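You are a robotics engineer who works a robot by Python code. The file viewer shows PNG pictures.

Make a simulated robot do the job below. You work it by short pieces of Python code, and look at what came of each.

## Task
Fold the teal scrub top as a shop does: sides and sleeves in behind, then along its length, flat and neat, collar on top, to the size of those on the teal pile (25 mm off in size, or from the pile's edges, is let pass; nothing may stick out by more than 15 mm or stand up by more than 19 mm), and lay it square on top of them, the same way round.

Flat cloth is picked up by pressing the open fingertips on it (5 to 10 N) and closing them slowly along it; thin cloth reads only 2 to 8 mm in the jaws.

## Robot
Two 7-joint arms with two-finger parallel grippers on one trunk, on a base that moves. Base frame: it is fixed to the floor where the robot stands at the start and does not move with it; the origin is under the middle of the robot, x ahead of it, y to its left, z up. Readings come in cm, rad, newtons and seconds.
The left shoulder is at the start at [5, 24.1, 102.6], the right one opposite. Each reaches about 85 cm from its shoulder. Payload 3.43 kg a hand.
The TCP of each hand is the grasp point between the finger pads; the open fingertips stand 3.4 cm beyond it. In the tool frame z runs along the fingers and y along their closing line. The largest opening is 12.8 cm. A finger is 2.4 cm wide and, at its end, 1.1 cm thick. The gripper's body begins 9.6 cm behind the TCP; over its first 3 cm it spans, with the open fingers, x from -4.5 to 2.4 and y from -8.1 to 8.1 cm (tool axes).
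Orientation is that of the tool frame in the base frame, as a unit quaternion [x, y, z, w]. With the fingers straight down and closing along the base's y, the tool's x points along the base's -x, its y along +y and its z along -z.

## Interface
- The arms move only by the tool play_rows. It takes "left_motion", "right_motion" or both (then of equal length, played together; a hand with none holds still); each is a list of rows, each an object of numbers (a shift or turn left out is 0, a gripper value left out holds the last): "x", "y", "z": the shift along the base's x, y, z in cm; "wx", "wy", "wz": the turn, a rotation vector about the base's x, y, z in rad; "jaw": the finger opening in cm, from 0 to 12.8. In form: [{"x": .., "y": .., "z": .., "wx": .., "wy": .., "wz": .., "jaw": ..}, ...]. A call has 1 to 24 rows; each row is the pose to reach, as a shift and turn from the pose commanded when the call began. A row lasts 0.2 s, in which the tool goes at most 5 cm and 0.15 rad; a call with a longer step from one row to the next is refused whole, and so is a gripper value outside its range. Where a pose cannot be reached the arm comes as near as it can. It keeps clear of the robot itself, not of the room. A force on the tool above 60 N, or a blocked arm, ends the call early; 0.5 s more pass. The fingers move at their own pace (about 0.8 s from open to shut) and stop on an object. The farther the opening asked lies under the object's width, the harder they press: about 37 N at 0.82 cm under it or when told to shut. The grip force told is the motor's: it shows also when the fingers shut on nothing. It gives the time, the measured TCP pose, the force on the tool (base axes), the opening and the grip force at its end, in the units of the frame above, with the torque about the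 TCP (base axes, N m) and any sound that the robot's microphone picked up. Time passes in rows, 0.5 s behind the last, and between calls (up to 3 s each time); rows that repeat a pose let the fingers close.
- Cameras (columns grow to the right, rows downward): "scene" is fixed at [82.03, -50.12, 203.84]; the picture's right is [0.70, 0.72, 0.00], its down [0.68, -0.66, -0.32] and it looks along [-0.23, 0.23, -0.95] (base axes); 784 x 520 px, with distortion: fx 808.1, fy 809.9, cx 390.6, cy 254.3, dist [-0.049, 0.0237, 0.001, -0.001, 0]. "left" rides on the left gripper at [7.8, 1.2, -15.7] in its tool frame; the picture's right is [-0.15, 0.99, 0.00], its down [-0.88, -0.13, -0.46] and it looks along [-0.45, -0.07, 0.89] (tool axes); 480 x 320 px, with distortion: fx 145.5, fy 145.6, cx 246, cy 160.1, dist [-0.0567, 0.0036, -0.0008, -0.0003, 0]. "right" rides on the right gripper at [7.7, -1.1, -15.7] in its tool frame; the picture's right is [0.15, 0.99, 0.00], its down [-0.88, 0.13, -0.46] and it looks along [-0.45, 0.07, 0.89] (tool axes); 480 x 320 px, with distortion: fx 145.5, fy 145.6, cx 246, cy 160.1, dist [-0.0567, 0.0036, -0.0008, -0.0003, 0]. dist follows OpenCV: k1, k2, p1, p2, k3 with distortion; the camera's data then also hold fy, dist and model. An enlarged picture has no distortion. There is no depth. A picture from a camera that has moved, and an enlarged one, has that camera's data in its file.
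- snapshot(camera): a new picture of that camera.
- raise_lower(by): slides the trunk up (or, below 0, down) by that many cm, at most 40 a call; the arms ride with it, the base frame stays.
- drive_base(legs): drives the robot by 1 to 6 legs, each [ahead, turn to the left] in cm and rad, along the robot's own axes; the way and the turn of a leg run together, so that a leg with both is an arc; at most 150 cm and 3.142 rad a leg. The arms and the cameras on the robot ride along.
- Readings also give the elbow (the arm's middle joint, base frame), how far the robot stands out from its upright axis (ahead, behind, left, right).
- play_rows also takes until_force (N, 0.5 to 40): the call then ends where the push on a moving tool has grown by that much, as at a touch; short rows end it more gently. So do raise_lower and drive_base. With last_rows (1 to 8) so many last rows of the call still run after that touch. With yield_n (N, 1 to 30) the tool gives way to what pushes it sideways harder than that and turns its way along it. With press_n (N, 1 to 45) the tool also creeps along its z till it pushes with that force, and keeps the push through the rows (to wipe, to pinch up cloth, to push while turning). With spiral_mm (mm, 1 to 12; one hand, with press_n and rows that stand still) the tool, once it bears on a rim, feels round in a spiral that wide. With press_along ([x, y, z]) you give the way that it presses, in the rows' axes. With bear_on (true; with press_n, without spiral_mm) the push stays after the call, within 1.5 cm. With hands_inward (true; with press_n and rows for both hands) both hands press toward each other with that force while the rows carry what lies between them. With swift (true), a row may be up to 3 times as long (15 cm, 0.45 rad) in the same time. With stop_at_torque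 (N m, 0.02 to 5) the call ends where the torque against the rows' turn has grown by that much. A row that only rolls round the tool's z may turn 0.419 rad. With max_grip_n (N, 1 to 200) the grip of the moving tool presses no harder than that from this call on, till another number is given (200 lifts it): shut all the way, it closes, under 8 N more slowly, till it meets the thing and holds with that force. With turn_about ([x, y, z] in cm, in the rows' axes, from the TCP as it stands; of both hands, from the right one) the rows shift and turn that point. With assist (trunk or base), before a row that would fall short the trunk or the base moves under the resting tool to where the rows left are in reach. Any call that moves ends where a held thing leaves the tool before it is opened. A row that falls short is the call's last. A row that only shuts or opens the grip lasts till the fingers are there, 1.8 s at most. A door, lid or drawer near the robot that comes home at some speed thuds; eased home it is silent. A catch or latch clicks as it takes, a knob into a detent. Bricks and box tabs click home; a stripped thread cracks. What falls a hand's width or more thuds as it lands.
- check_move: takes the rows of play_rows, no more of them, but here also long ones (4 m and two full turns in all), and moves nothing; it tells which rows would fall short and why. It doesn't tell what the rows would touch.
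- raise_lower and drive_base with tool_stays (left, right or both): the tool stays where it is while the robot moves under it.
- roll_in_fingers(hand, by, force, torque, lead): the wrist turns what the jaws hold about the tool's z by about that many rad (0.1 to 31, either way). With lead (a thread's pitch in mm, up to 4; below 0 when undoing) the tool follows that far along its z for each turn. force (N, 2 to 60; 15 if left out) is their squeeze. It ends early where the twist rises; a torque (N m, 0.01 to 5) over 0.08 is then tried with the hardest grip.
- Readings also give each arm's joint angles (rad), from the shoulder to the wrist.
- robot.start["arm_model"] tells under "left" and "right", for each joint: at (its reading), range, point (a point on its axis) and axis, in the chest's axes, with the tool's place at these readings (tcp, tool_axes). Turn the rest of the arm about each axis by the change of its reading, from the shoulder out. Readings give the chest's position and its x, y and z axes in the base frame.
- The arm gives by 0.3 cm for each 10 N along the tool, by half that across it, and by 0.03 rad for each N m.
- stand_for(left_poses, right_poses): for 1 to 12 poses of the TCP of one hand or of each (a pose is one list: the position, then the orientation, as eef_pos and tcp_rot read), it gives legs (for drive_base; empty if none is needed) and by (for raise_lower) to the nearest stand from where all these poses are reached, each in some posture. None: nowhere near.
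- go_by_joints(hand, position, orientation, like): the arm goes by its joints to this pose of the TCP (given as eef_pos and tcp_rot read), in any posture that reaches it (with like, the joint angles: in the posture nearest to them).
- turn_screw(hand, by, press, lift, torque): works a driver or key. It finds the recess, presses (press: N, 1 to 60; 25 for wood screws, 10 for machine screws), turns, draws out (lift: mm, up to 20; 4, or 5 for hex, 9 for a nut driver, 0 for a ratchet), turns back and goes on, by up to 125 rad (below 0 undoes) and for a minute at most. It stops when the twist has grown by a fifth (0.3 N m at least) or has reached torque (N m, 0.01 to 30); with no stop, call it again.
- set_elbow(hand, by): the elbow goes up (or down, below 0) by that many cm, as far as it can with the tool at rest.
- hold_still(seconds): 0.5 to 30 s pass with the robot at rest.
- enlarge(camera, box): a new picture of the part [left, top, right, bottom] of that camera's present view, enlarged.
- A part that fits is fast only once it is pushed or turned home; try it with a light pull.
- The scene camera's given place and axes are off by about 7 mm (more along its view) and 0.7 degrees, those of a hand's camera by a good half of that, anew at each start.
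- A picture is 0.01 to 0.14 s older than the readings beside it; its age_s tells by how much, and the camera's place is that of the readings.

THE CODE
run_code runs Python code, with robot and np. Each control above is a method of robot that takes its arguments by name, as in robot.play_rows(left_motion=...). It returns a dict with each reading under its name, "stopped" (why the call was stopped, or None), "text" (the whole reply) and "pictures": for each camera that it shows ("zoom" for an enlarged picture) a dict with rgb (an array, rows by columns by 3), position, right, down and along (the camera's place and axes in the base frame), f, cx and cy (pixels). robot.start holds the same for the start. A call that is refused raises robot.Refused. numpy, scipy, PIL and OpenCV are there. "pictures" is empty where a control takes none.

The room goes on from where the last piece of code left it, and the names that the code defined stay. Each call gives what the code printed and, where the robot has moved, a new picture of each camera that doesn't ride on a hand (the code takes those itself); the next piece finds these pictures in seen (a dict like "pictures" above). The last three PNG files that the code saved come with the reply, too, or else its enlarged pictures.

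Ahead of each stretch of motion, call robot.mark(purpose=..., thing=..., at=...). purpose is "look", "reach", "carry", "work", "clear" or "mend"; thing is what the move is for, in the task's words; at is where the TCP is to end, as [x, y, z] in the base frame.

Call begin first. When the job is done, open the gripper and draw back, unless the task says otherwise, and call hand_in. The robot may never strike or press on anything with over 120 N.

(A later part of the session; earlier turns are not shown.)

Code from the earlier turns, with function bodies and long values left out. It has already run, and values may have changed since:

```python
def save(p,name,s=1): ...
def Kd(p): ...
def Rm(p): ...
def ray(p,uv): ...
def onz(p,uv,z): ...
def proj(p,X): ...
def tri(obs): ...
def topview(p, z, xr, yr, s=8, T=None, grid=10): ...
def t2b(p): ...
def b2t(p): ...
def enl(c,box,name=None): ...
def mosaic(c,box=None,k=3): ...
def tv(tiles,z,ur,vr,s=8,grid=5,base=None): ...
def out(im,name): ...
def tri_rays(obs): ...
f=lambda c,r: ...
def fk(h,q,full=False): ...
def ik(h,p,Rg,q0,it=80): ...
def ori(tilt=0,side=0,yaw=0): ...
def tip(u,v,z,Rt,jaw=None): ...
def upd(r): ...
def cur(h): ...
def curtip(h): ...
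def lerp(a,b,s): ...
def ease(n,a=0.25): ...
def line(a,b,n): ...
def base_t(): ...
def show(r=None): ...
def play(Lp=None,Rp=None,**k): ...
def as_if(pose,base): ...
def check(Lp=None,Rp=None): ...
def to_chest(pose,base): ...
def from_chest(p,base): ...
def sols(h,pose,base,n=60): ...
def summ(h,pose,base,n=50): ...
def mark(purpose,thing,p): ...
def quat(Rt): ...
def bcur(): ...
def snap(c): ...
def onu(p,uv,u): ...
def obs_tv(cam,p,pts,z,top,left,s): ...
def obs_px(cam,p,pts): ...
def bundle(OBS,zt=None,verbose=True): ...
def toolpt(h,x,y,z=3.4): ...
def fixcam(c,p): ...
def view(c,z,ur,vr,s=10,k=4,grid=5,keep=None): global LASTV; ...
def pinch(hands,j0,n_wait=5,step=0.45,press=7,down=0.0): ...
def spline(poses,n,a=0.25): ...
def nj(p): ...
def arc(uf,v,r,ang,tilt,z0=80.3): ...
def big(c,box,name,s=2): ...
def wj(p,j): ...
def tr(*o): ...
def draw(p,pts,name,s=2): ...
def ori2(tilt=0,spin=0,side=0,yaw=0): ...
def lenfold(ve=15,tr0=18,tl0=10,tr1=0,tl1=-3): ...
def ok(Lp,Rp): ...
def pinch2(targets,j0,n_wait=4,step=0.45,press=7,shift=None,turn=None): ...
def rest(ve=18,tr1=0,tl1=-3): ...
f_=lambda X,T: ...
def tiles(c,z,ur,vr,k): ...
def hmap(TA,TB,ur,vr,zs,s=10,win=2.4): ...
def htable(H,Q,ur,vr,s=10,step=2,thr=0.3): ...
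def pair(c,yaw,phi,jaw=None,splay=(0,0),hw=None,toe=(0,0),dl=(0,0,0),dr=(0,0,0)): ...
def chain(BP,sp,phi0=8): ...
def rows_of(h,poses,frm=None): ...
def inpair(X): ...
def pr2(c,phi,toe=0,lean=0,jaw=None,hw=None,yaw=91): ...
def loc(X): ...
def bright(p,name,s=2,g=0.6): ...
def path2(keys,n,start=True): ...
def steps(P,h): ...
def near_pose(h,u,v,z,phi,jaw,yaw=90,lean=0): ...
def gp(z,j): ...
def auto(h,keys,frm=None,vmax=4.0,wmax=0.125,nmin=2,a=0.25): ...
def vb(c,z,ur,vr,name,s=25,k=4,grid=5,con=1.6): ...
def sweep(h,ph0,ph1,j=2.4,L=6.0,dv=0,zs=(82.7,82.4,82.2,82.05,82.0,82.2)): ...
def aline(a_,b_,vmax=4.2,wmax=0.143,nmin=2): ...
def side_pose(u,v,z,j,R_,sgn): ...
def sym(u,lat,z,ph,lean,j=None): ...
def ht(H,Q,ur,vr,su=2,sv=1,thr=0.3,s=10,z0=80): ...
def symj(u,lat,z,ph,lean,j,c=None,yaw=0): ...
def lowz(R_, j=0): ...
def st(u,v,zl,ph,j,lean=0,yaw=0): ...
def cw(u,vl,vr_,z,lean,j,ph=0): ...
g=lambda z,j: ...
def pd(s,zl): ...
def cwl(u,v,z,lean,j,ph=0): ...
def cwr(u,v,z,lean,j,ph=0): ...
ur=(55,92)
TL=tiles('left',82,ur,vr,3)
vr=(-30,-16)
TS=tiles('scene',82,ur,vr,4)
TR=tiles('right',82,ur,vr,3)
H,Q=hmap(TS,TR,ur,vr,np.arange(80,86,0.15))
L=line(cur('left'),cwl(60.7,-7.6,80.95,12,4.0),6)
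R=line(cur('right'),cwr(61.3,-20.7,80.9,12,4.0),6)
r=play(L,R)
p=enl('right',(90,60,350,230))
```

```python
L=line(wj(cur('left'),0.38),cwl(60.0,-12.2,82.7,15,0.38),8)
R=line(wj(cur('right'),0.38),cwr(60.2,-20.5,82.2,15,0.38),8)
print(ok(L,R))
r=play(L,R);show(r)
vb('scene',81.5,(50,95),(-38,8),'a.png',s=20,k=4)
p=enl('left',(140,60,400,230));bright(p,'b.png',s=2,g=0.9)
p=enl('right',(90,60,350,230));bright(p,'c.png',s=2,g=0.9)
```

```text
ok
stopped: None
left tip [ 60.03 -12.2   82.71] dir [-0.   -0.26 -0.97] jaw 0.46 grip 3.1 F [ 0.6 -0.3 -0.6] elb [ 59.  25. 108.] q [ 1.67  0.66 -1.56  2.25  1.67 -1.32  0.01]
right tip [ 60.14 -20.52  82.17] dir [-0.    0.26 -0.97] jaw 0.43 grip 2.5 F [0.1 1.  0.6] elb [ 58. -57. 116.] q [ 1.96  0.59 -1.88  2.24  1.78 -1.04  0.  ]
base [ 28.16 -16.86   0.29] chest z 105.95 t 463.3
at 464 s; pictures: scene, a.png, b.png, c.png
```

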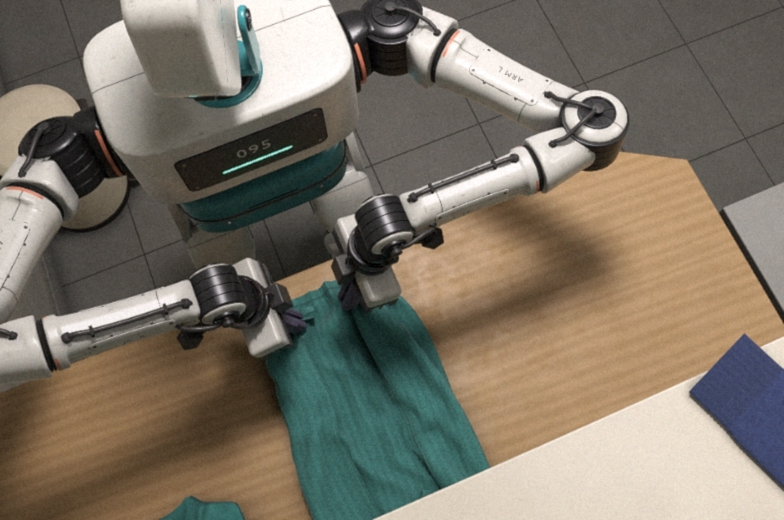

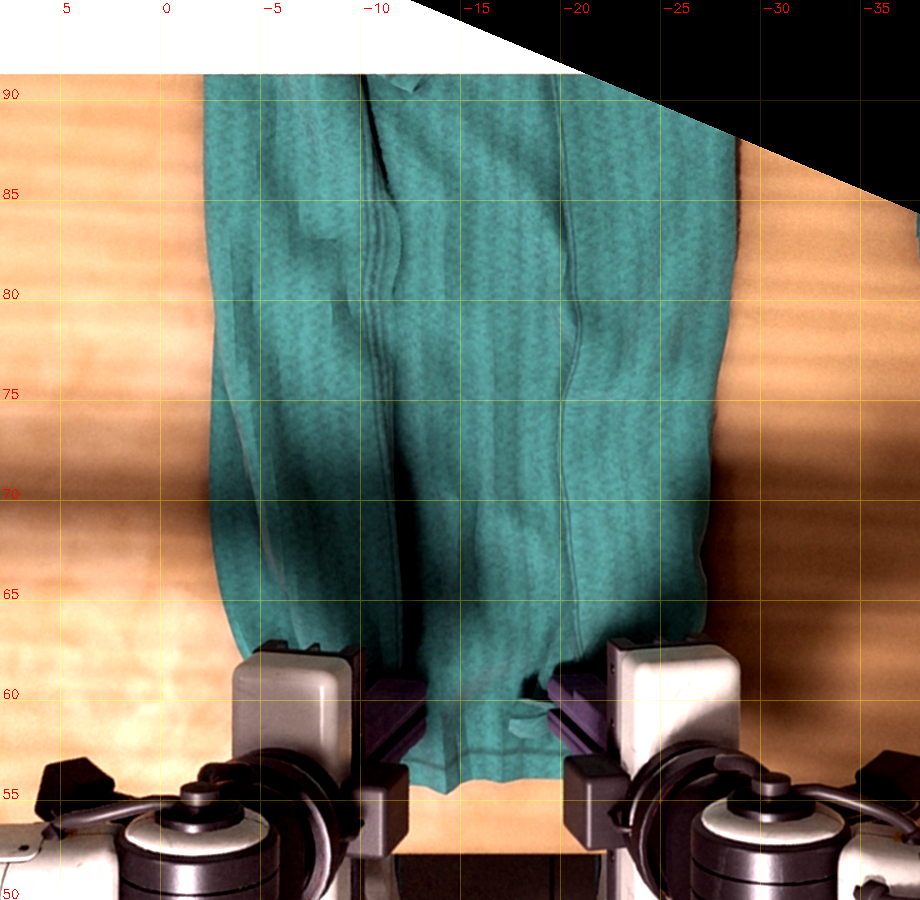

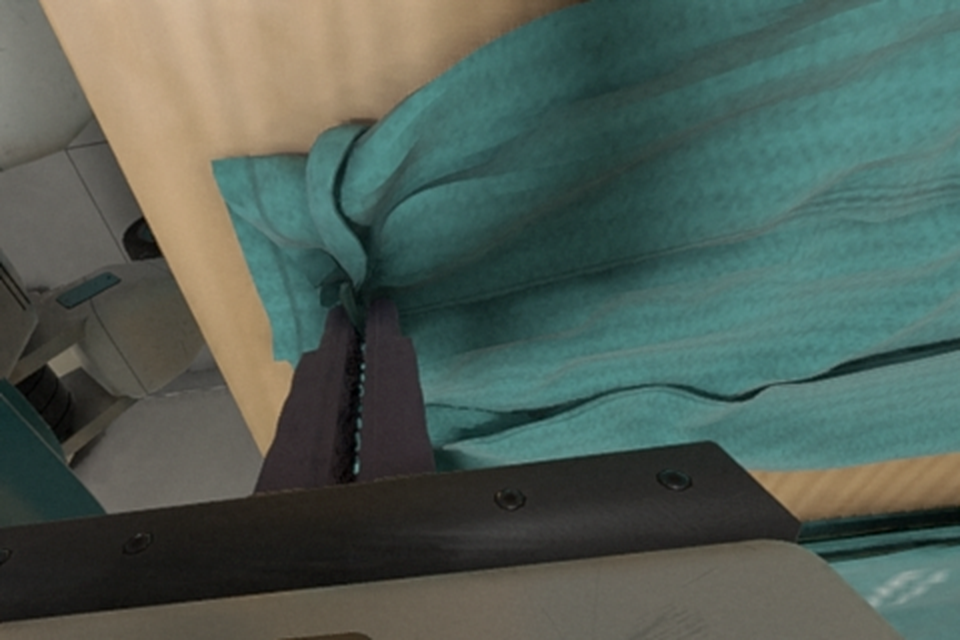

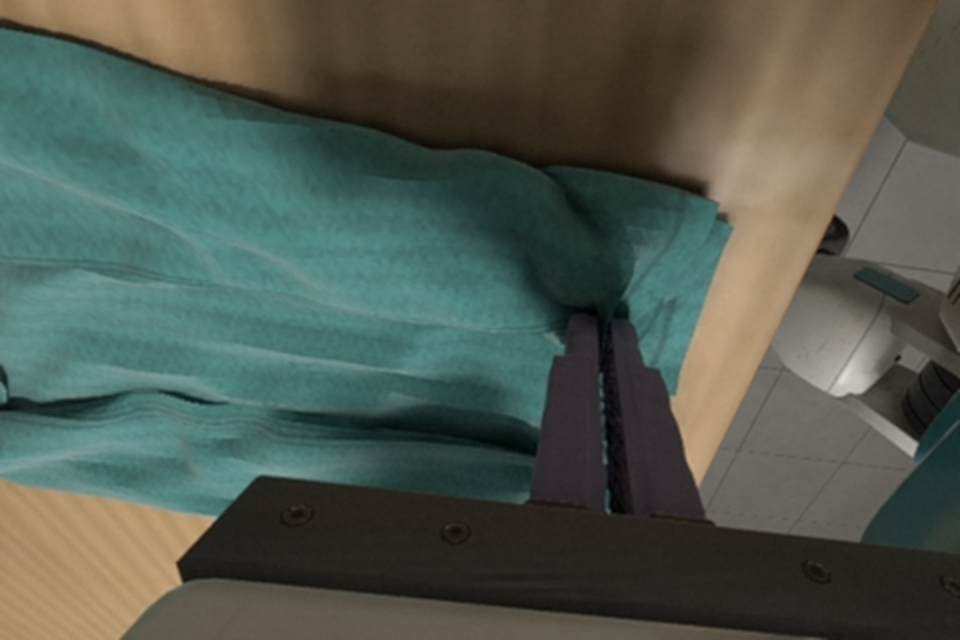

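```python
p=enl('left',(190,75,280,160));bright(p,'b.png',s=2,g=0.75)
p=enl('right',(220,150,340,215));bright(p,'c.png',s=2,g=0.7)
vb('left',81.2,(51,80),(-20,2),'a.png',s=30,k=5,grid=2)
```

```text
at 464 s; pictures: b.png, c.png, a.png
```

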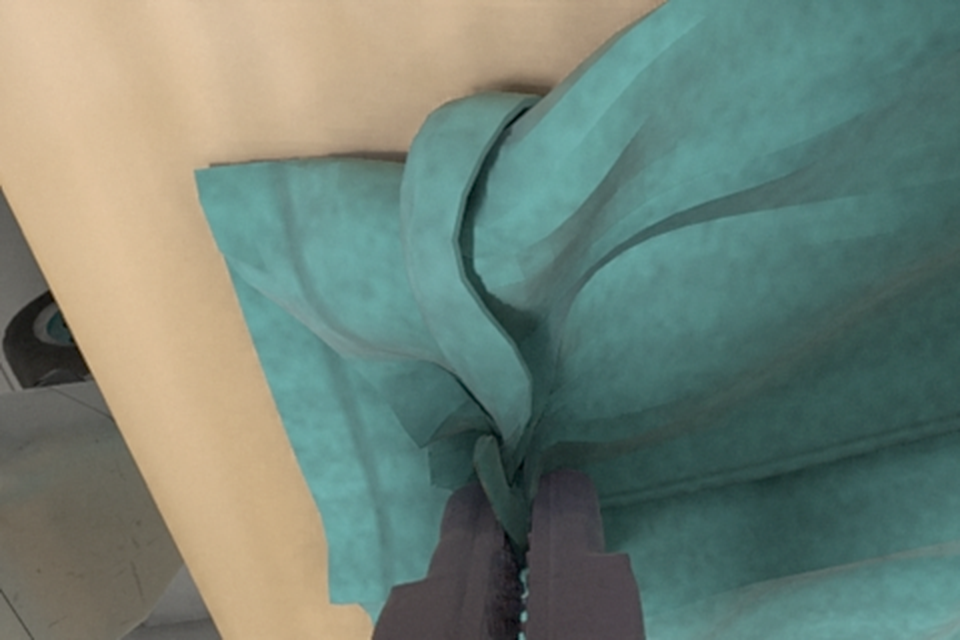

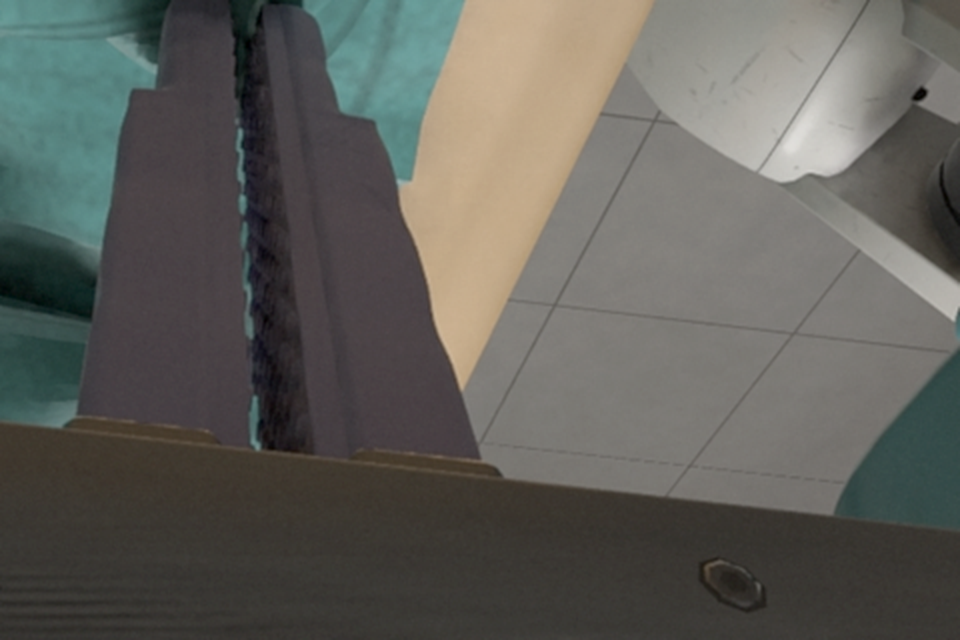

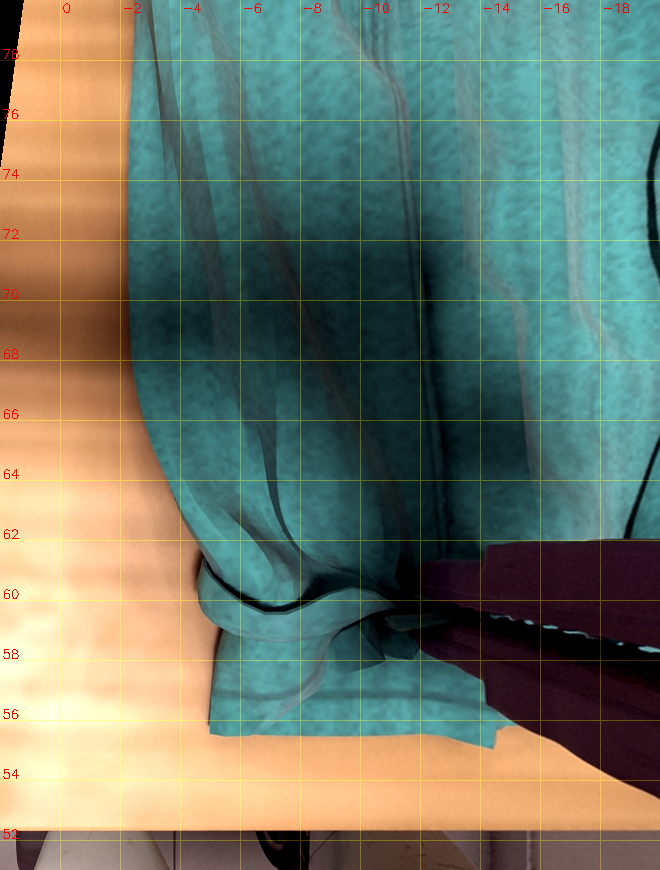

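```python
L=[cwl(60.0,-12.25,82.2,15,0.38),cwl(60.0,-12.3,81.6,15,0.38),cwl(60.0,-12.3,81.1,15,0.38),cwl(60.0,-12.3,81.0,15,0.38)]
R=[cwr(60.2,-20.4,81.8,15,0.38),cwr(60.2,-20.3,81.4,15,0.38),cwr(60.2,-20.2,81.0,15,0.38),cwr(60.2,-20.2,80.9,15,0.38)]
js=[0.9,1.4,1.9,2.4,2.9,3.4,3.9,3.9,3.9]
prev=0.5
for j in js:
    d=(prev-0.5)/2;prev=j     # the fingers start about a row late
    L.append(cwl(60.0-d,-12.3,81.0,15,j));R.append(cwr(60.2-d,-20.2,80.9,15,j))
L+=spline([L[-1],cwl(58.2,-12.1,83.5,15,3.9),cwl(58,-7,87.5,12,4.2),cwl(58,-4,88,10,4.5)],7)
R+=spline([R[-1],cwr(58.4,-20.3,83.3,15,3.9),cwr(58,-23.5,87.5,12,4.2),cwr(58,-25.5,88,10,4.5)],7)
print(steps(L,'left'),steps(R,'right'),ok(L,R))
r=play(L,R);show(r)
vb('scene',81.5,(50,95),(-38,8),'a.png',s=20,k=4)
p=enl('left',(170,70,370,220));bright(p,'b.png',s=2,g=0.85)
p=enl('right',(120,70,320,220));bright(p,'c.png',s=2,g=0.85)
```

```text
(np.float64(4.3), np.float64(0.036)) (np.float64(3.52), np.float64(0.036)) ok
stopped: None
left tip [57.97 -3.97 87.99] dir [ 0.   -0.18 -0.98] jaw 4.33 grip 0.1 F [-0.5 -1.4  0. ] elb [ 53.  30. 110.] q [ 1.78  0.9  -1.43  2.36  1.88 -1.51 -0.08]
right tip [ 57.99 -25.44  88.02] dir [ 0.    0.17 -0.99] jaw 4.47 grip 0.0 F [-1.  -0.4  0.6] elb [ 55. -60. 118.] q [ 2.11  0.71 -1.78  2.3   1.98 -1.25 -0.05]
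base [ 28.16 -16.86   0.29] chest z 105.97 t 472.8
at 473 s; pictures: scene, a.png, b.png, c.png
```

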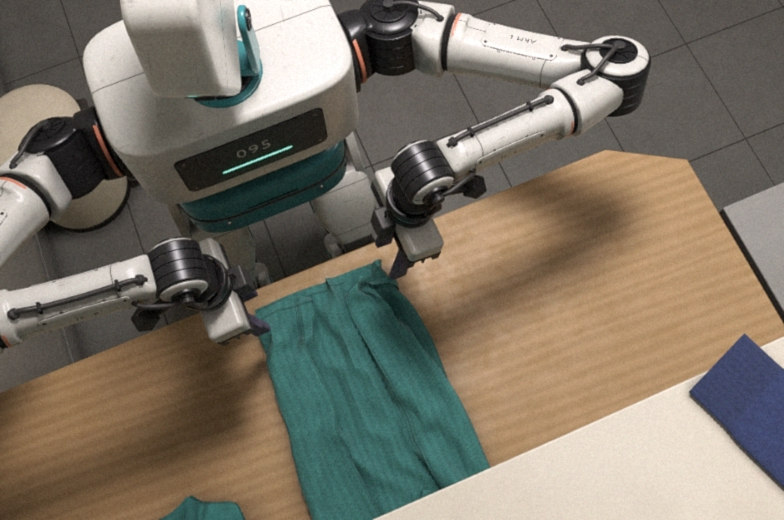

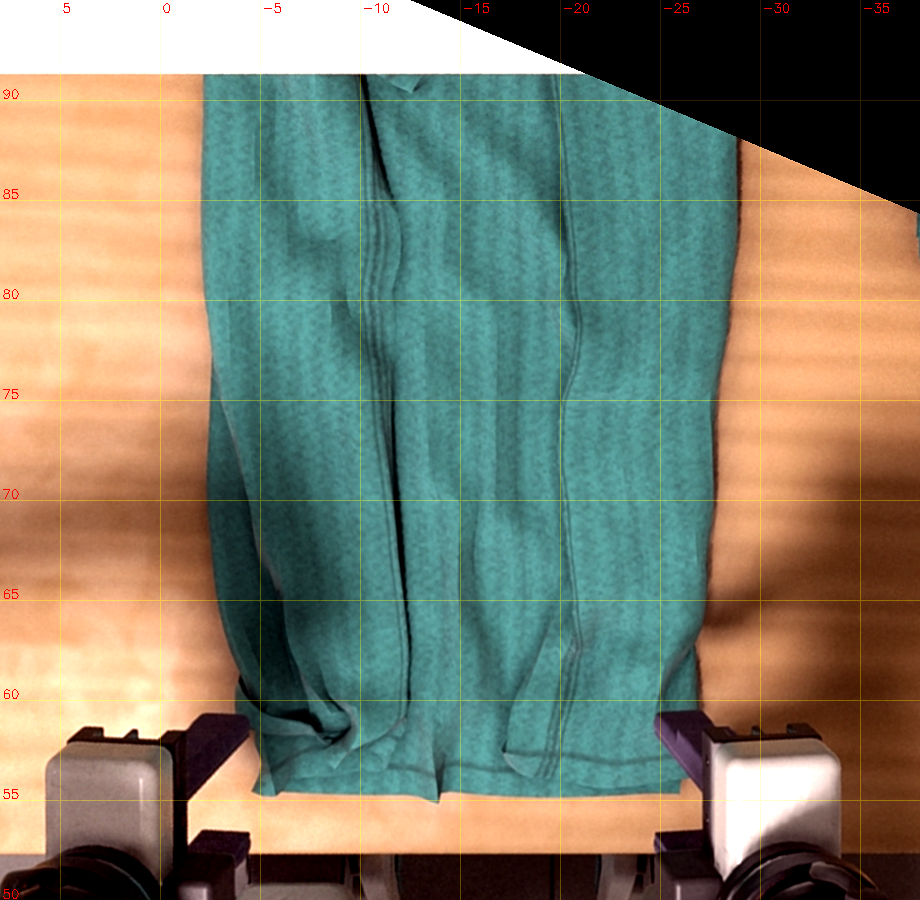

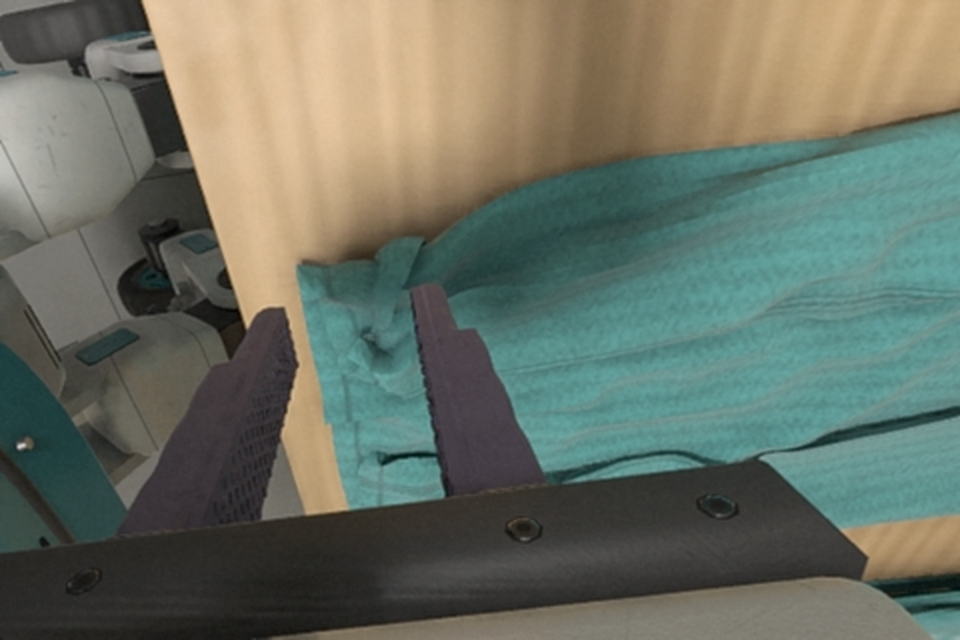

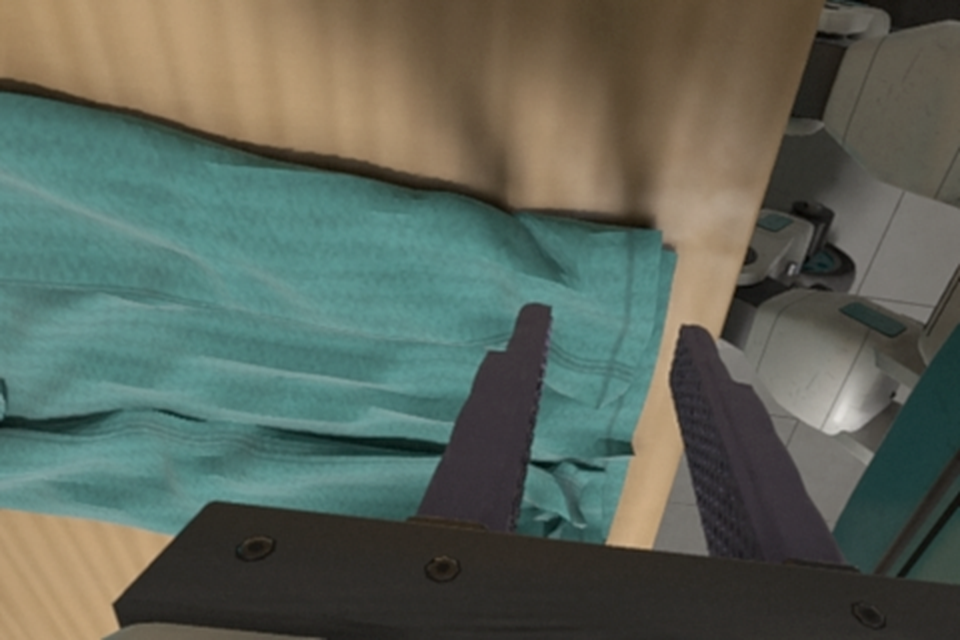

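```python
vb('scene',81.5,(52,72),(-18,0),'a.png',s=45,k=6,grid=2,con=1.8)
p=enl('left',(220,110,280,170));bright(p,'b.png',s=2,g=0.75)
p=enl('right',(200,150,280,200));bright(p,'c.png',s=2,g=0.7)
ur=(54,92);vr=(-18,0)
TS=tiles('scene',82,ur,vr,4);TL=tiles('left',82,ur,vr,3)
H,Q=hmap(TS,TL,ur,vr,np.arange(80,86,0.15));ht(H,Q,ur,vr)
vr=(-30,-10)
TS=tiles('scene',82,ur,vr,4);TR=tiles('right',82,ur,vr,3)
H,Q=hmap(TS,TR,ur,vr,np.arange(80,86,0.15));ht(H,Q,ur,vr)
```

```text
-0.5  -1.5  -2.5  -3.5  -4.5  -5.5  -6.5  -7.5  -8.5  -9.5 -10.5 -11.5 -12.5 -13.5 -14.5 -15.5 -16.5 -17.5
   91   2.1     .     .     .     .     .     .   4.2   4.2   4.1   4.1   0.6   0.6   3.0   3.0   3.2   3.2   2.0
   89   0.2   0.3   0.3   0.3     .   3.2     .     .     .     .     .     .     .     .   3.2     .   2.0   2.0
   87   0.3   0.5   0.5   0.5     .     .   1.4   1.4     .     .     .     .     .     .   5.6   3.8   2.9   2.9
   85   0.5   0.5   0.5   0.5   2.4   0.3     .   1.4   1.4     .     .     .     .     .   5.7   0.8   2.9   2.9
   83   0.6   0.6   0.6   0.6   2.3   0.5   0.5   0.3     .   1.1   0.9   0.9   0.9   0.8   0.8   2.0   0.5   0.5
   81   0.8   0.8   0.8   0.8   2.3   2.3   2.3   2.1   4.5   4.5   1.1   1.1   0.9   0.9   0.9   1.8   1.8   0.5
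   79   0.0   0.8   0.8     .   3.8   2.0   2.0   2.0   2.0     .     .     .   0.9   0.8   0.8   0.8   0.8   0.8
   77   0.0   0.0   1.8   1.8   5.1   1.8   1.8   2.0   2.1     .     .   1.8   2.0   2.0   2.0   0.8   0.9   0.9
   75   0.0   0.0   2.1   2.1   2.1   3.3   1.7   1.7   0.0   2.1   1.7   1.7   1.7     .   2.1   0.9   1.1   1.1
   73   0.0   0.0   0.0   0.0   0.0   3.0   3.2   1.5   1.7   2.0   1.8   1.8   2.0   2.0   2.1   0.8   5.4   5.4
   71   0.0   0.0   0.0   0.0   2.9   2.9   1.5   1.5   1.5   1.8   2.0   2.0   2.0   2.0   2.0   5.6   5.4   5.4
   69   0.0   0.0   0.0   4.4   4.4   4.4   1.5   1.5   1.5   1.8   1.8   1.8   1.8   1.8   1.8   5.6   1.2   1.2
   67   0.0   0.0   0.0   4.4   1.4     .     .     .   1.4     .   1.7   1.7   1.8   1.8   5.9   5.9   5.7   4.5
   65   0.0   0.0   0.0   4.2     .   2.0   2.1   2.3     .     .     .     .     .     .     .     .     .   4.7
   63   0.0   0.0   0.0     .     .   2.1   2.1   2.1     .     .     .     .     .     .     .     .   4.8   4.8
   61   0.0   0.0   0.2     .     .   5.3   5.3   5.4     .     .     .     .     .     .     .     .     .     .
   59     .     .     .     .     .     .   5.4   2.3   2.1   2.0     .     .     .   4.8   4.8   1.5   1.5   1.5
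   57     .     .     .     .     .     .     .     .   2.1   2.1     .     .     .     .     .     .   1.7   1.7
   55     .     .     .     .   0.3   0.3   0.3   0.2   0.2   0.2   0.0   0.0   0.2     .     .     .   0.3   0.2
      -10.5 -11.5 -12.5 -13.5 -14.5 -15.5 -16.5 -17.5 -18.5 -19.5 -20.5 -21.5 -22.5 -23.5 -24.5 -25.5 -26.5 -27.5 -28.5 -29.5
   91   1.1   1.2   1.2   4.2   4.1   3.0   3.0   3.0   3.2     .     .     .     .     .     .     .     .     .     .     .
   89   1.1   1.1   1.1   1.2     .     .   0.6   0.5   1.8     .     .     .     .     .     .     .     .     .     .     .
   87   0.9   0.9   0.8   0.8   0.8   0.8   0.9   0.9   2.0   1.7   1.7   3.5   0.9   0.9     .     .     .     .     .   5.9
   85   0.8   0.8   0.6   0.8   1.1   0.6   0.6   1.1   1.4   1.7   1.7   1.7   0.9   0.9   3.3   3.3   0.8   0.8   0.8   0.6
   83   0.6   0.6   0.6   0.6   1.1   0.5   0.5   2.1   2.0   1.7   1.7   1.7   1.1   5.4   3.2   3.3   0.2   0.3   0.5   0.3
   81   0.6   0.6   0.6   0.6   0.6   0.6   0.6   2.1   2.1   1.7   1.7   1.7   1.5   3.2   5.0   2.6   0.2   0.2   0.2   0.2
   79     .     .   0.6   0.6   0.8   0.8   0.9   0.8   2.1   2.1   2.1   2.1   3.5     .   2.6   0.0   0.2   0.2   0.2   0.2
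   77   0.5   0.5   0.5   0.5   0.9   1.1   1.1   0.9   0.5   2.1   2.1   2.1     .     .   2.6   2.4   0.2   0.2   0.2   0.2
   75   0.6   0.6   0.6   0.6     .   1.2   1.2   1.2   0.5   4.7   4.7   4.7   4.5   2.4   2.4   0.3   0.3   0.3   0.3   0.2
   73   0.6   0.6   0.6   0.6     .   1.2   1.2   1.2   0.5   4.7   4.7   4.7   4.7   2.4   2.4   0.6   0.6   0.6   0.5   0.5
   71   1.8   0.6   0.6   0.6   0.6   1.2   1.2   1.2   0.5   0.5   0.5   0.5   2.4   2.4   2.4   0.8   0.8   0.8   0.6   0.6
   69   1.1   4.5   0.5   0.5   4.4   4.5   1.1   1.1   0.9   0.8   2.4   2.4   2.4   2.4   2.4   0.6   0.6   0.6   0.5   0.5
   67   1.2   1.2   1.2   0.6   4.5   4.5   4.5   0.8   0.8   2.6   2.6   2.6   2.6   2.4   2.3   0.6   0.6   0.6   0.5   0.5
   65     .     .     .     .   4.5   4.5   4.7   4.8     .     .     .     .   0.2   2.1   2.3   0.6   0.6   0.5   0.5   0.3
   63     .     .     .     .     .     .     .     .     .     .     .     .     .     .     .   0.3   0.3   0.3   0.3   0.0
   61     .   1.5   1.5   1.5     .     .     .     .     .     .     .     .     .     .     .   0.3   0.3   0.3   0.3   0.2
   59     .     .     .     .     .     .   1.2   1.4   1.5   1.7   1.7     .     .     .     .     .   0.3   0.3   0.3   0.0
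   57     .     .     .   3.0   0.6   0.6   0.9   1.2   1.2   1.2   1.1   1.2   1.4   1.5   1.7     .     .     .     .   0.0
   55   1.5     .   1.4   0.6   0.6   0.6   0.6   0.5   0.5   0.5   0.3   0.5   0.5   0.5   0.3   0.2     .     .   3.5   3.5
at 473 s; pictures: a.png, b.png, c.png
```

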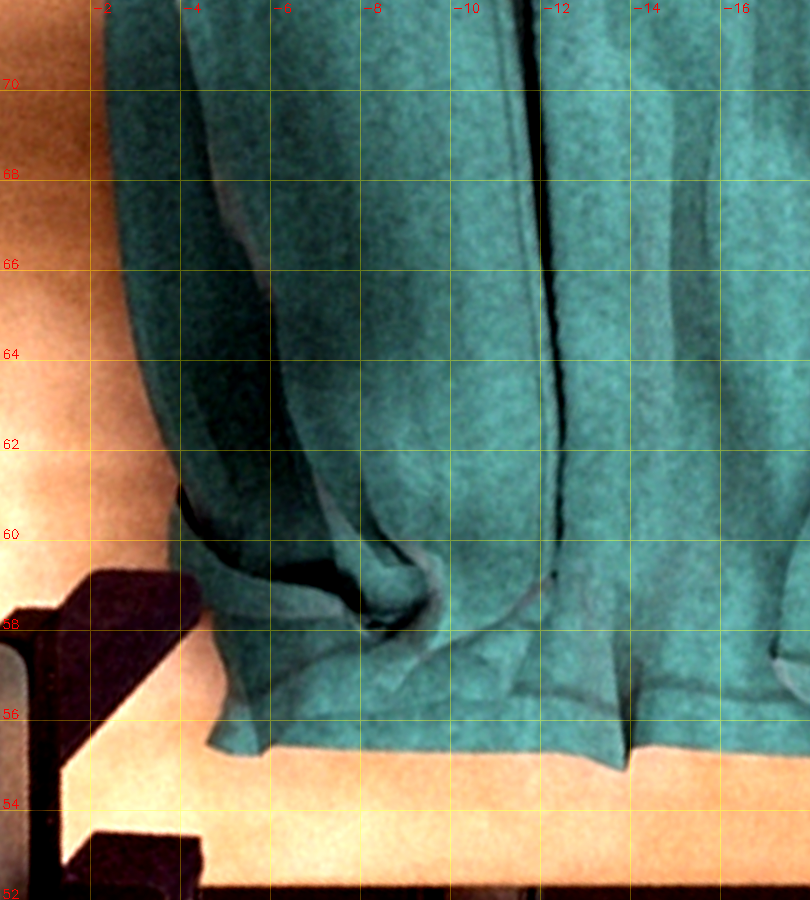

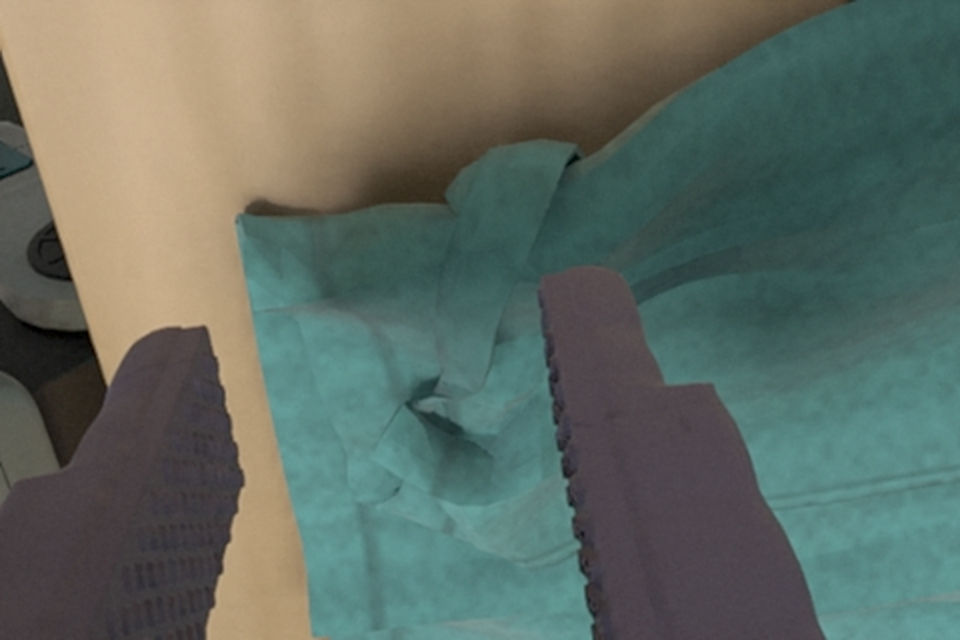

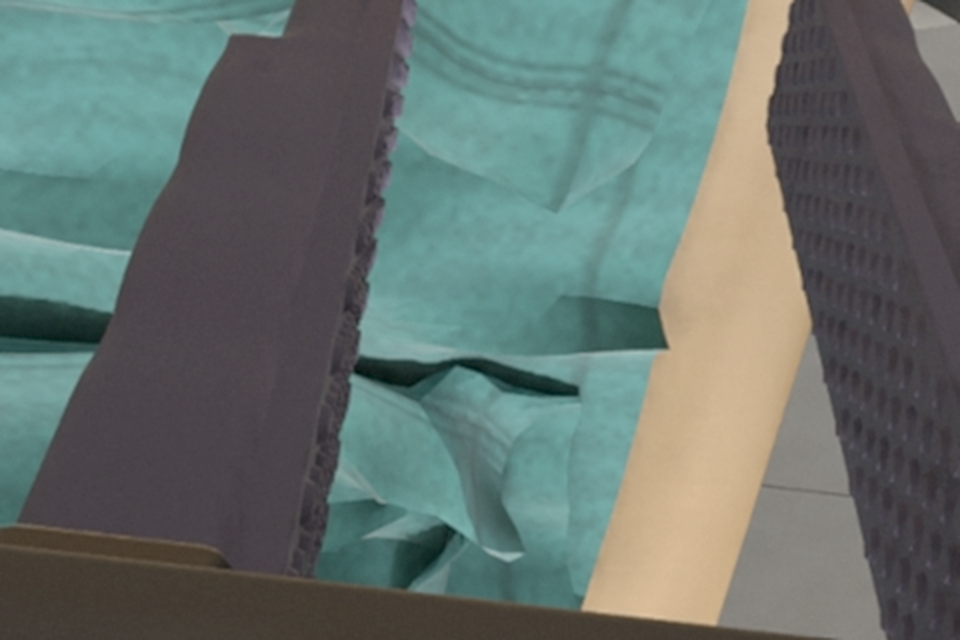

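```python
def up(p,dz): return (p[0]+np.array([0,0,dz]),p[1],p[2])
def dabrows(pairs,frm=None,clear=3.2):
    a,b=frm or (cur('left'),cur('right'));L=[];R=[]
    for gl,gr in pairs:
        n=max(len(aline(a,up(gl,clear),4.6)),len(aline(b,up(gr,clear),4.6)))
        L+=[lerp(a,up(gl,clear),s) for s in ease(n,0.15)];R+=[lerp(b,up(gr,clear),s) for s in ease(n,0.15)]
        for dz in (1.1,0,0,1.4,clear): L.append(up(gl,dz));R.append(up(gr,dz))
        a,b=L[-1],R[-1]
    return L,R
def cwl2(u,v,z,lean,j,ph=0,yaw=0): return tip(u,v,z,ori2(-lean,-180,-ph,90+yaw),j)
def cwr2(u,v,z,lean,j,ph=0,yaw=0): return tip(u,v,z,ori2(lean,0,-ph,90+yaw),j)
mark('work','side flaps of the teal scrub top',(74,-4.6,84.2))
L,R=dabrows([(cwl2(61.6,-7.6,80.85,5,5.5,0,15),cwr2(64.5,-23.8,80.65,5,5.5)),(cwl2(74,-4.8,80.65,5,5.5,0,8),cwr2(77.5,-24.2,80.65,5,5.5))])
print(len(L),steps(L,'left'),steps(R,'right'),ok(L,R))
r=play(L,R);show(r)
vb('scene',81.5,(50,95),(-38,8),'a.png',s=20,k=4)
bright(snap('left'),'b.png',g=0.85);bright(snap('right'),'c.png',g=0.85)
```

```text
16 (np.float64(3.74), np.float64(0.136)) (np.float64(3.98), np.float64(0.042)) ok
stopped: None
left tip [74.02 -4.82 83.8 ] dir [ 0.01 -0.09 -1.  ] jaw 5.54 grip 0.1 F [ 0.4 -0.6 -1.8] elb [ 59.  24. 109.] q [ 1.7   0.62 -1.58  1.75  1.71 -1.53 -0.3 ]
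right tip [ 77.5  -24.29  83.85] dir [-0.    0.09 -1.  ] jaw 5.47 grip 0.0 F [-0.1 -0.5 -0.7] elb [ 61. -52. 115.] q [ 1.89  0.41 -1.87  1.52  1.92 -1.35 -0.53]
base [ 28.16 -16.86   0.29] chest z 105.91 t 476.4
at 476 s; pictures: scene, a.png, b.png, c.png
```

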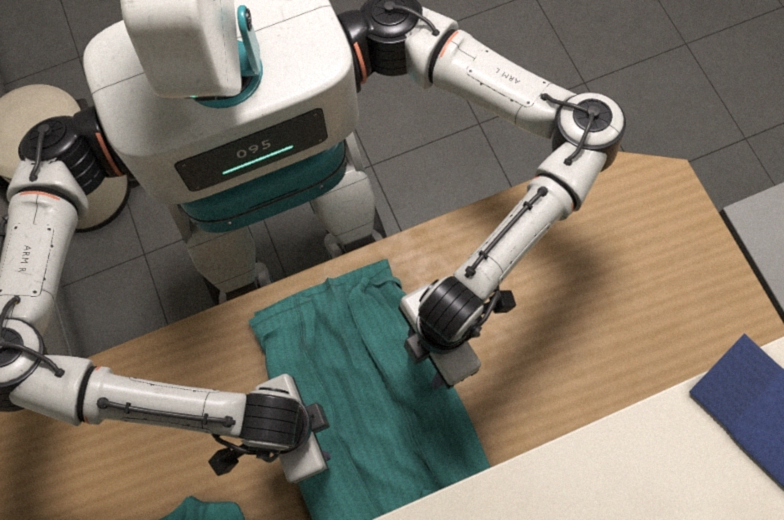

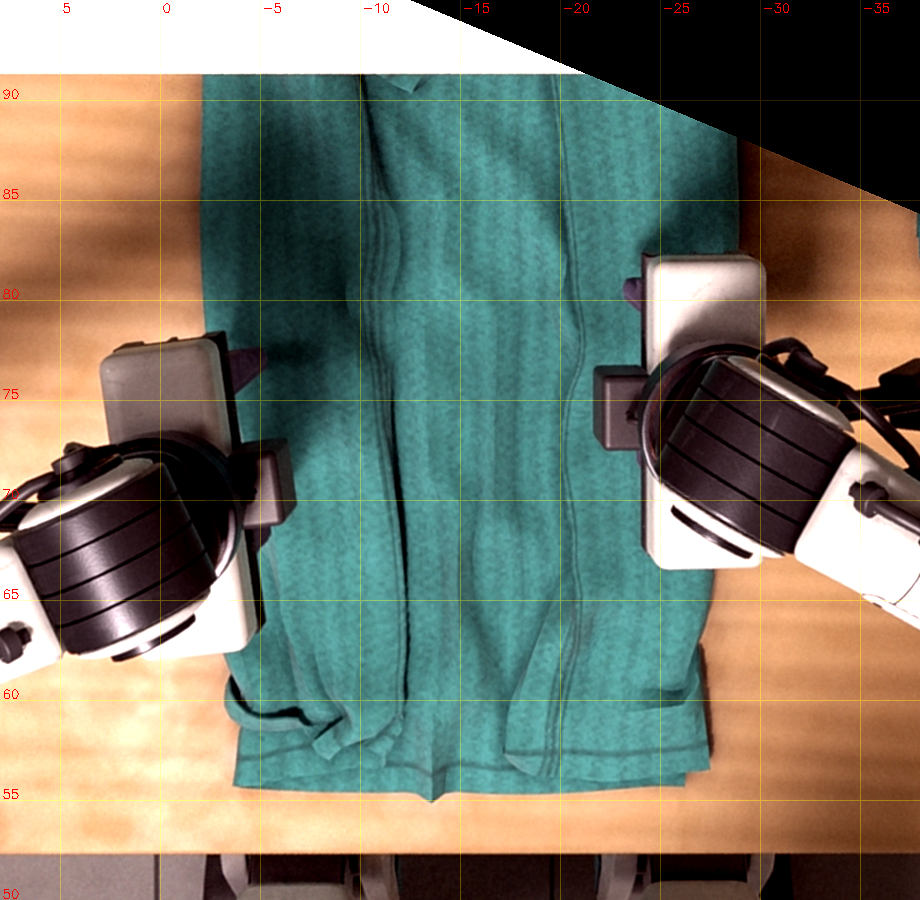

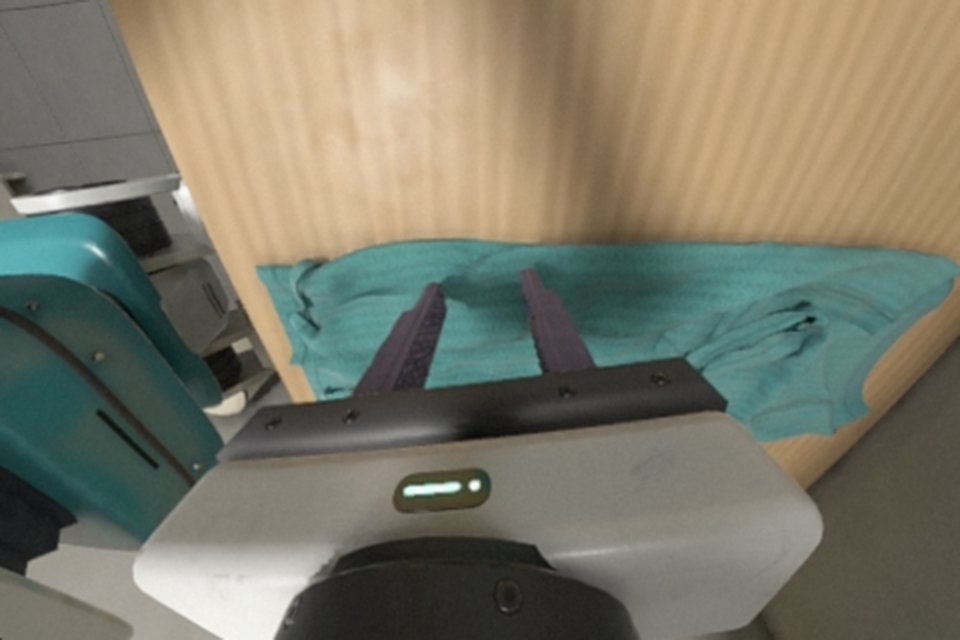

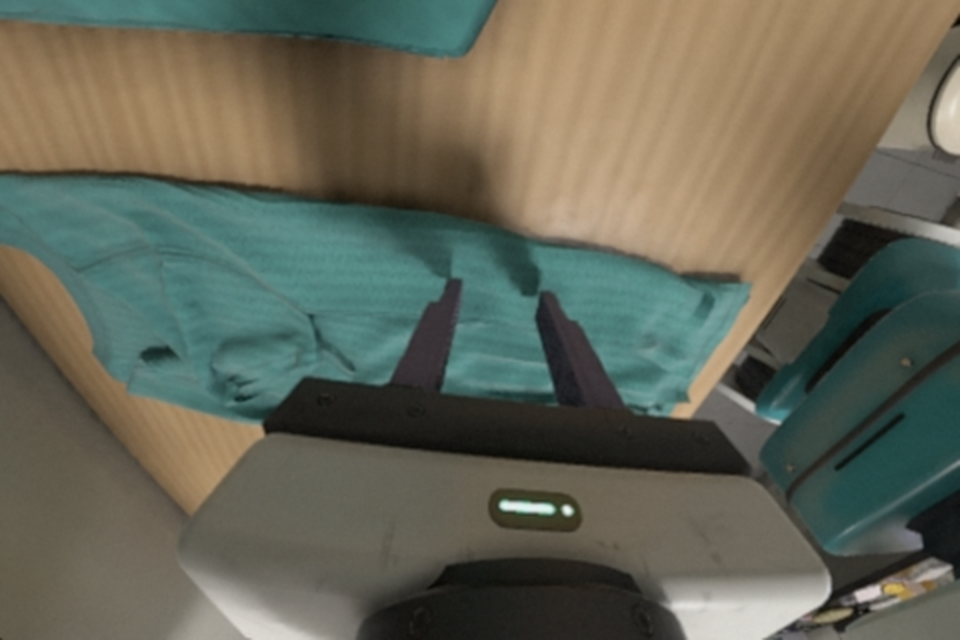

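```python
mark('work','side flaps of the teal scrub top',(88,-7,84.2))
L,R=dabrows([(cwl2(87.5,-7.3,80.7,5,5.5,2,0),cwr2(88.5,-24.3,80.65,5,5.5,2))])
gl=cwl2(98,-5,93,8,3,32,0);gr=cwr2(98,-25,93,8,3,32,0)
L+=auto('left',[gl],frm=L[-1]);R+=spline([R[-1],gr],len(L)-len(R))
print(len(L),steps(L,'left'),steps(R,'right'),ok(L,R))
```

```text
15 (np.float64(3.99), np.float64(0.116)) (np.float64(3.19), np.float64(0.116)) ok
at 476 s; pictures: scene
```

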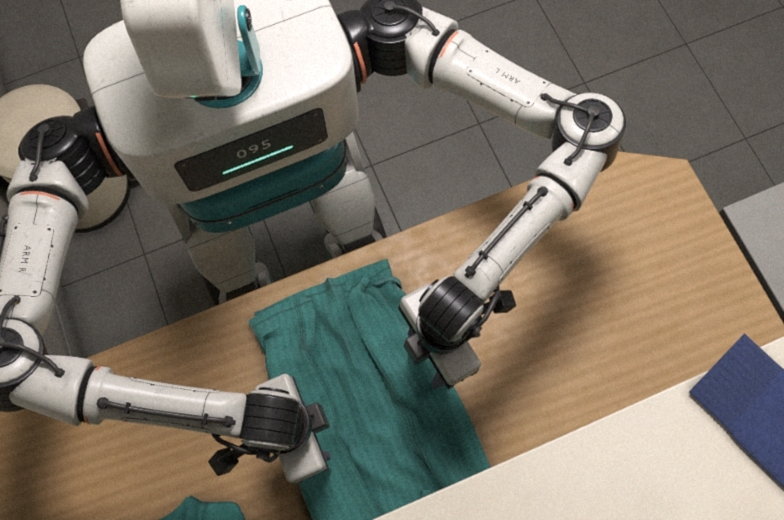

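```python
L,R=dabrows([(cwl2(87.5,-7.3,80.7,5,5.5,2,0),cwr2(88.5,-24.3,80.65,5,5.5,2))])
gl=cwl2(98,-7,92,14,3,32,0);gr=cwr2(98,-23,92,14,3,32,0)
L+=auto('left',[gl],frm=L[-1]);R+=spline([R[-1],gr],len(L)-len(R))
print(len(L),steps(L,'left'),steps(R,'right'),ok(L,R))
r=play(L,R);show(r)
vb('left',82,(84,126),(-33,3),'a.png',s=20,k=4)
vb('right',82,(84,126),(-33,3),'b.png',s=20,k=4)
ur=(86,124);vr=(-28,-2)
TR=tiles('right',82,ur,vr,3);TL=tiles('left',82,ur,vr,3)
H,Q=hmap(TR,TL,ur,vr,np.arange(80,85,0.1));ht(H,Q,ur,vr,su=1.5)
```

```text
15 (np.float64(3.99), np.float64(0.12)) (np.float64(3.19), np.float64(0.12)) ok
stopped: None
left tip [97.98 -7.   92.08] dir [ 0.52 -0.24 -0.82] jaw 3.13 grip 0.0 F [ 0.1 -0.3 -1.6] elb [ 62.  19. 110.] q [ 1.71  0.45 -1.53  1.22  1.44 -1.14 -0.82]
right tip [ 97.93 -23.02  92.01] dir [ 0.52  0.24 -0.82] jaw 3.17 grip 0.1 F [-1.7 -1.5  1.1] elb [ 62. -50. 115.] q [ 1.88  0.35 -1.84  1.19  1.66 -0.98 -0.76]
base [ 28.16 -16.86   0.29] chest z 105.97 t 479.9
       -2.5  -3.5  -4.5  -5.5  -6.5  -7.5  -8.5  -9.5 -10.5 -11.5 -12.5 -13.5 -14.5 -15.5 -16.5 -17.5 -18.5 -19.5 -20.5 -21.5 -22.5 -23.5 -24.5 -25.5 -26.5 -27.5
  123   1.6   1.6   1.6   1.6   1.9   2.2   2.2   0.3   0.3   0.2   0.2   0.1   0.0   0.1   0.1   0.1   0.3   1.0   2.3   2.2   2.2   2.1   2.1   2.1   2.1   2.1
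  122   1.4   1.9   1.9   2.1   2.3   2.4   2.6   0.3   0.2   0.2   0.2   0.2   0.2   0.2   0.2   0.2   0.3   0.3   0.4     .   2.0   2.1   2.1   2.0   1.9   2.0
  120   1.9   2.4   2.7   3.0   3.1   3.2   3.3   3.4   0.3   0.3   0.2   0.2   0.2   0.2   0.2   0.2   0.2   0.3   0.4   0.5     .     .   2.0   2.0   2.0   2.0
  118   3.1   3.5     .   4.0   4.2   4.4   4.6   4.5   4.5   0.4   0.3   0.2   0.2   0.2   0.2   0.2   0.2   0.3   0.4     .     .   1.6   1.6   1.8   2.0   2.1
  117   0.5   0.4   1.3   1.2   1.2   1.2     .     .     .     .   0.4   0.3   0.3   0.2   0.2   0.3   0.4     .   1.7   1.7   1.7   1.6   1.6   1.6     .   0.4
  116   0.6     .   1.3   1.1     .     .     .     .     .     .     .   0.4   0.4   0.4   0.4   0.4     .   1.8   1.8   1.8   1.8     .   1.4   1.4     .     .
  114     .     .     .     .     .     .     .     .     .     .     .     .   0.4   1.3   1.3   1.4   1.5     .     .     .     .     .     .     .     .     .
  112     .     .     .     .     .     .     .     .     .     .     .     .     .   1.3   1.4   1.4   1.4     .     .     .     .     .     .     .     .     .
  111     .     .     .     .     .     .     .     .     .     .     .     .     .     .     .     .     .     .     .     .     .     .     .     .     .     .
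  110     .     .     .     .     .     .     .     .     .     .     .     .     .     .     .     .     .     .     .     .     .     .     .     .     .     .
  108     .     .     .     .     .     .     .     .     .     .     .     .     .     .     .     .     .   0.0   0.7   1.9     .     .     .     .     .     .
  106     .     .     .     .     .     .     .     .     .     .   0.4   2.5   2.5   2.9   2.0     .   0.0   0.2   1.8   2.0   3.6   3.6     .     .     .     .
  105     .     .     .     .     .     .     .     .   3.3   3.2   4.3   3.7   3.3   3.3   2.8   2.7   3.3   1.0   1.9   2.0   3.7   3.7   4.7     .     .   2.4
  104     .   2.8     .     .   3.9   0.6   3.3   3.3   4.6   4.2   4.9   4.9   4.9   4.9   4.9   1.0   0.9   0.9   0.8   3.6   3.7   4.7   4.7   0.8   2.4   2.4
  102   2.6   2.6     .   3.9   3.9   0.6   0.6   2.3   2.3   2.3   2.3     .   0.2   0.2   0.9   0.9   0.9   0.8   0.8   0.8   0.8   0.8   0.8   0.8   2.4   1.5
  100     .   2.7   2.8     .     .     .   2.2   2.2   2.2   2.2     .     .   0.2   0.2   0.8   0.9     .     .   0.8   0.8   0.8   0.8   0.8   2.7   1.4   1.5
   99   3.2   3.1   3.1   3.1   3.1     .     .     .     .     .     .     .     .   0.9   0.9     .     .     .     .     .     .     .     .     .   1.3   1.4
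   98     .   3.1   3.1   3.1     .     .     .     .     .     .     .     .     .     .     .     .     .     .     .     .     .     .     .     .     .   2.4
   96     .     .     .     .     .     .     .     .     .     .     .     .     .     .     .     .     .     .     .     .     .     .     .     .     .   1.6
   94     .     .     .     .     .     .     .     .     .     .     .     .     .     .     .     .     .     .     .     .     .     .     .     .     .   1.6
   93     .     .     .     .     .     .     .     .     .     .     .     .     .     .     .     .     .     .     .     .     .     .     .     .     .     .
   92     .     .     .     .     .     .     .     .     .     .     .     .     .     .     .     .     .     .     .     .     .     .     .     .     .     .
   90     .     .     .     .     .     .     .     .   1.3     .   1.4   1.4   1.4     .   0.5   1.3   1.3   1.3   0.4   0.4     .     .     .     .     .     .
   88     .     .     .     .     .     .     .   1.3   1.3   1.2   2.3     .   0.8   0.9     .   1.3   1.3   1.3   0.4   0.4     .     .     .     .     .     .
   87     .     .     .     .     .     .     .   4.3   1.1   1.0   1.0   1.0   0.8   0.8   0.9     .   1.5   1.5   1.5     .     .     .     .     .     .     .
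at 480 s; pictures: scene, a.png, b.png
```

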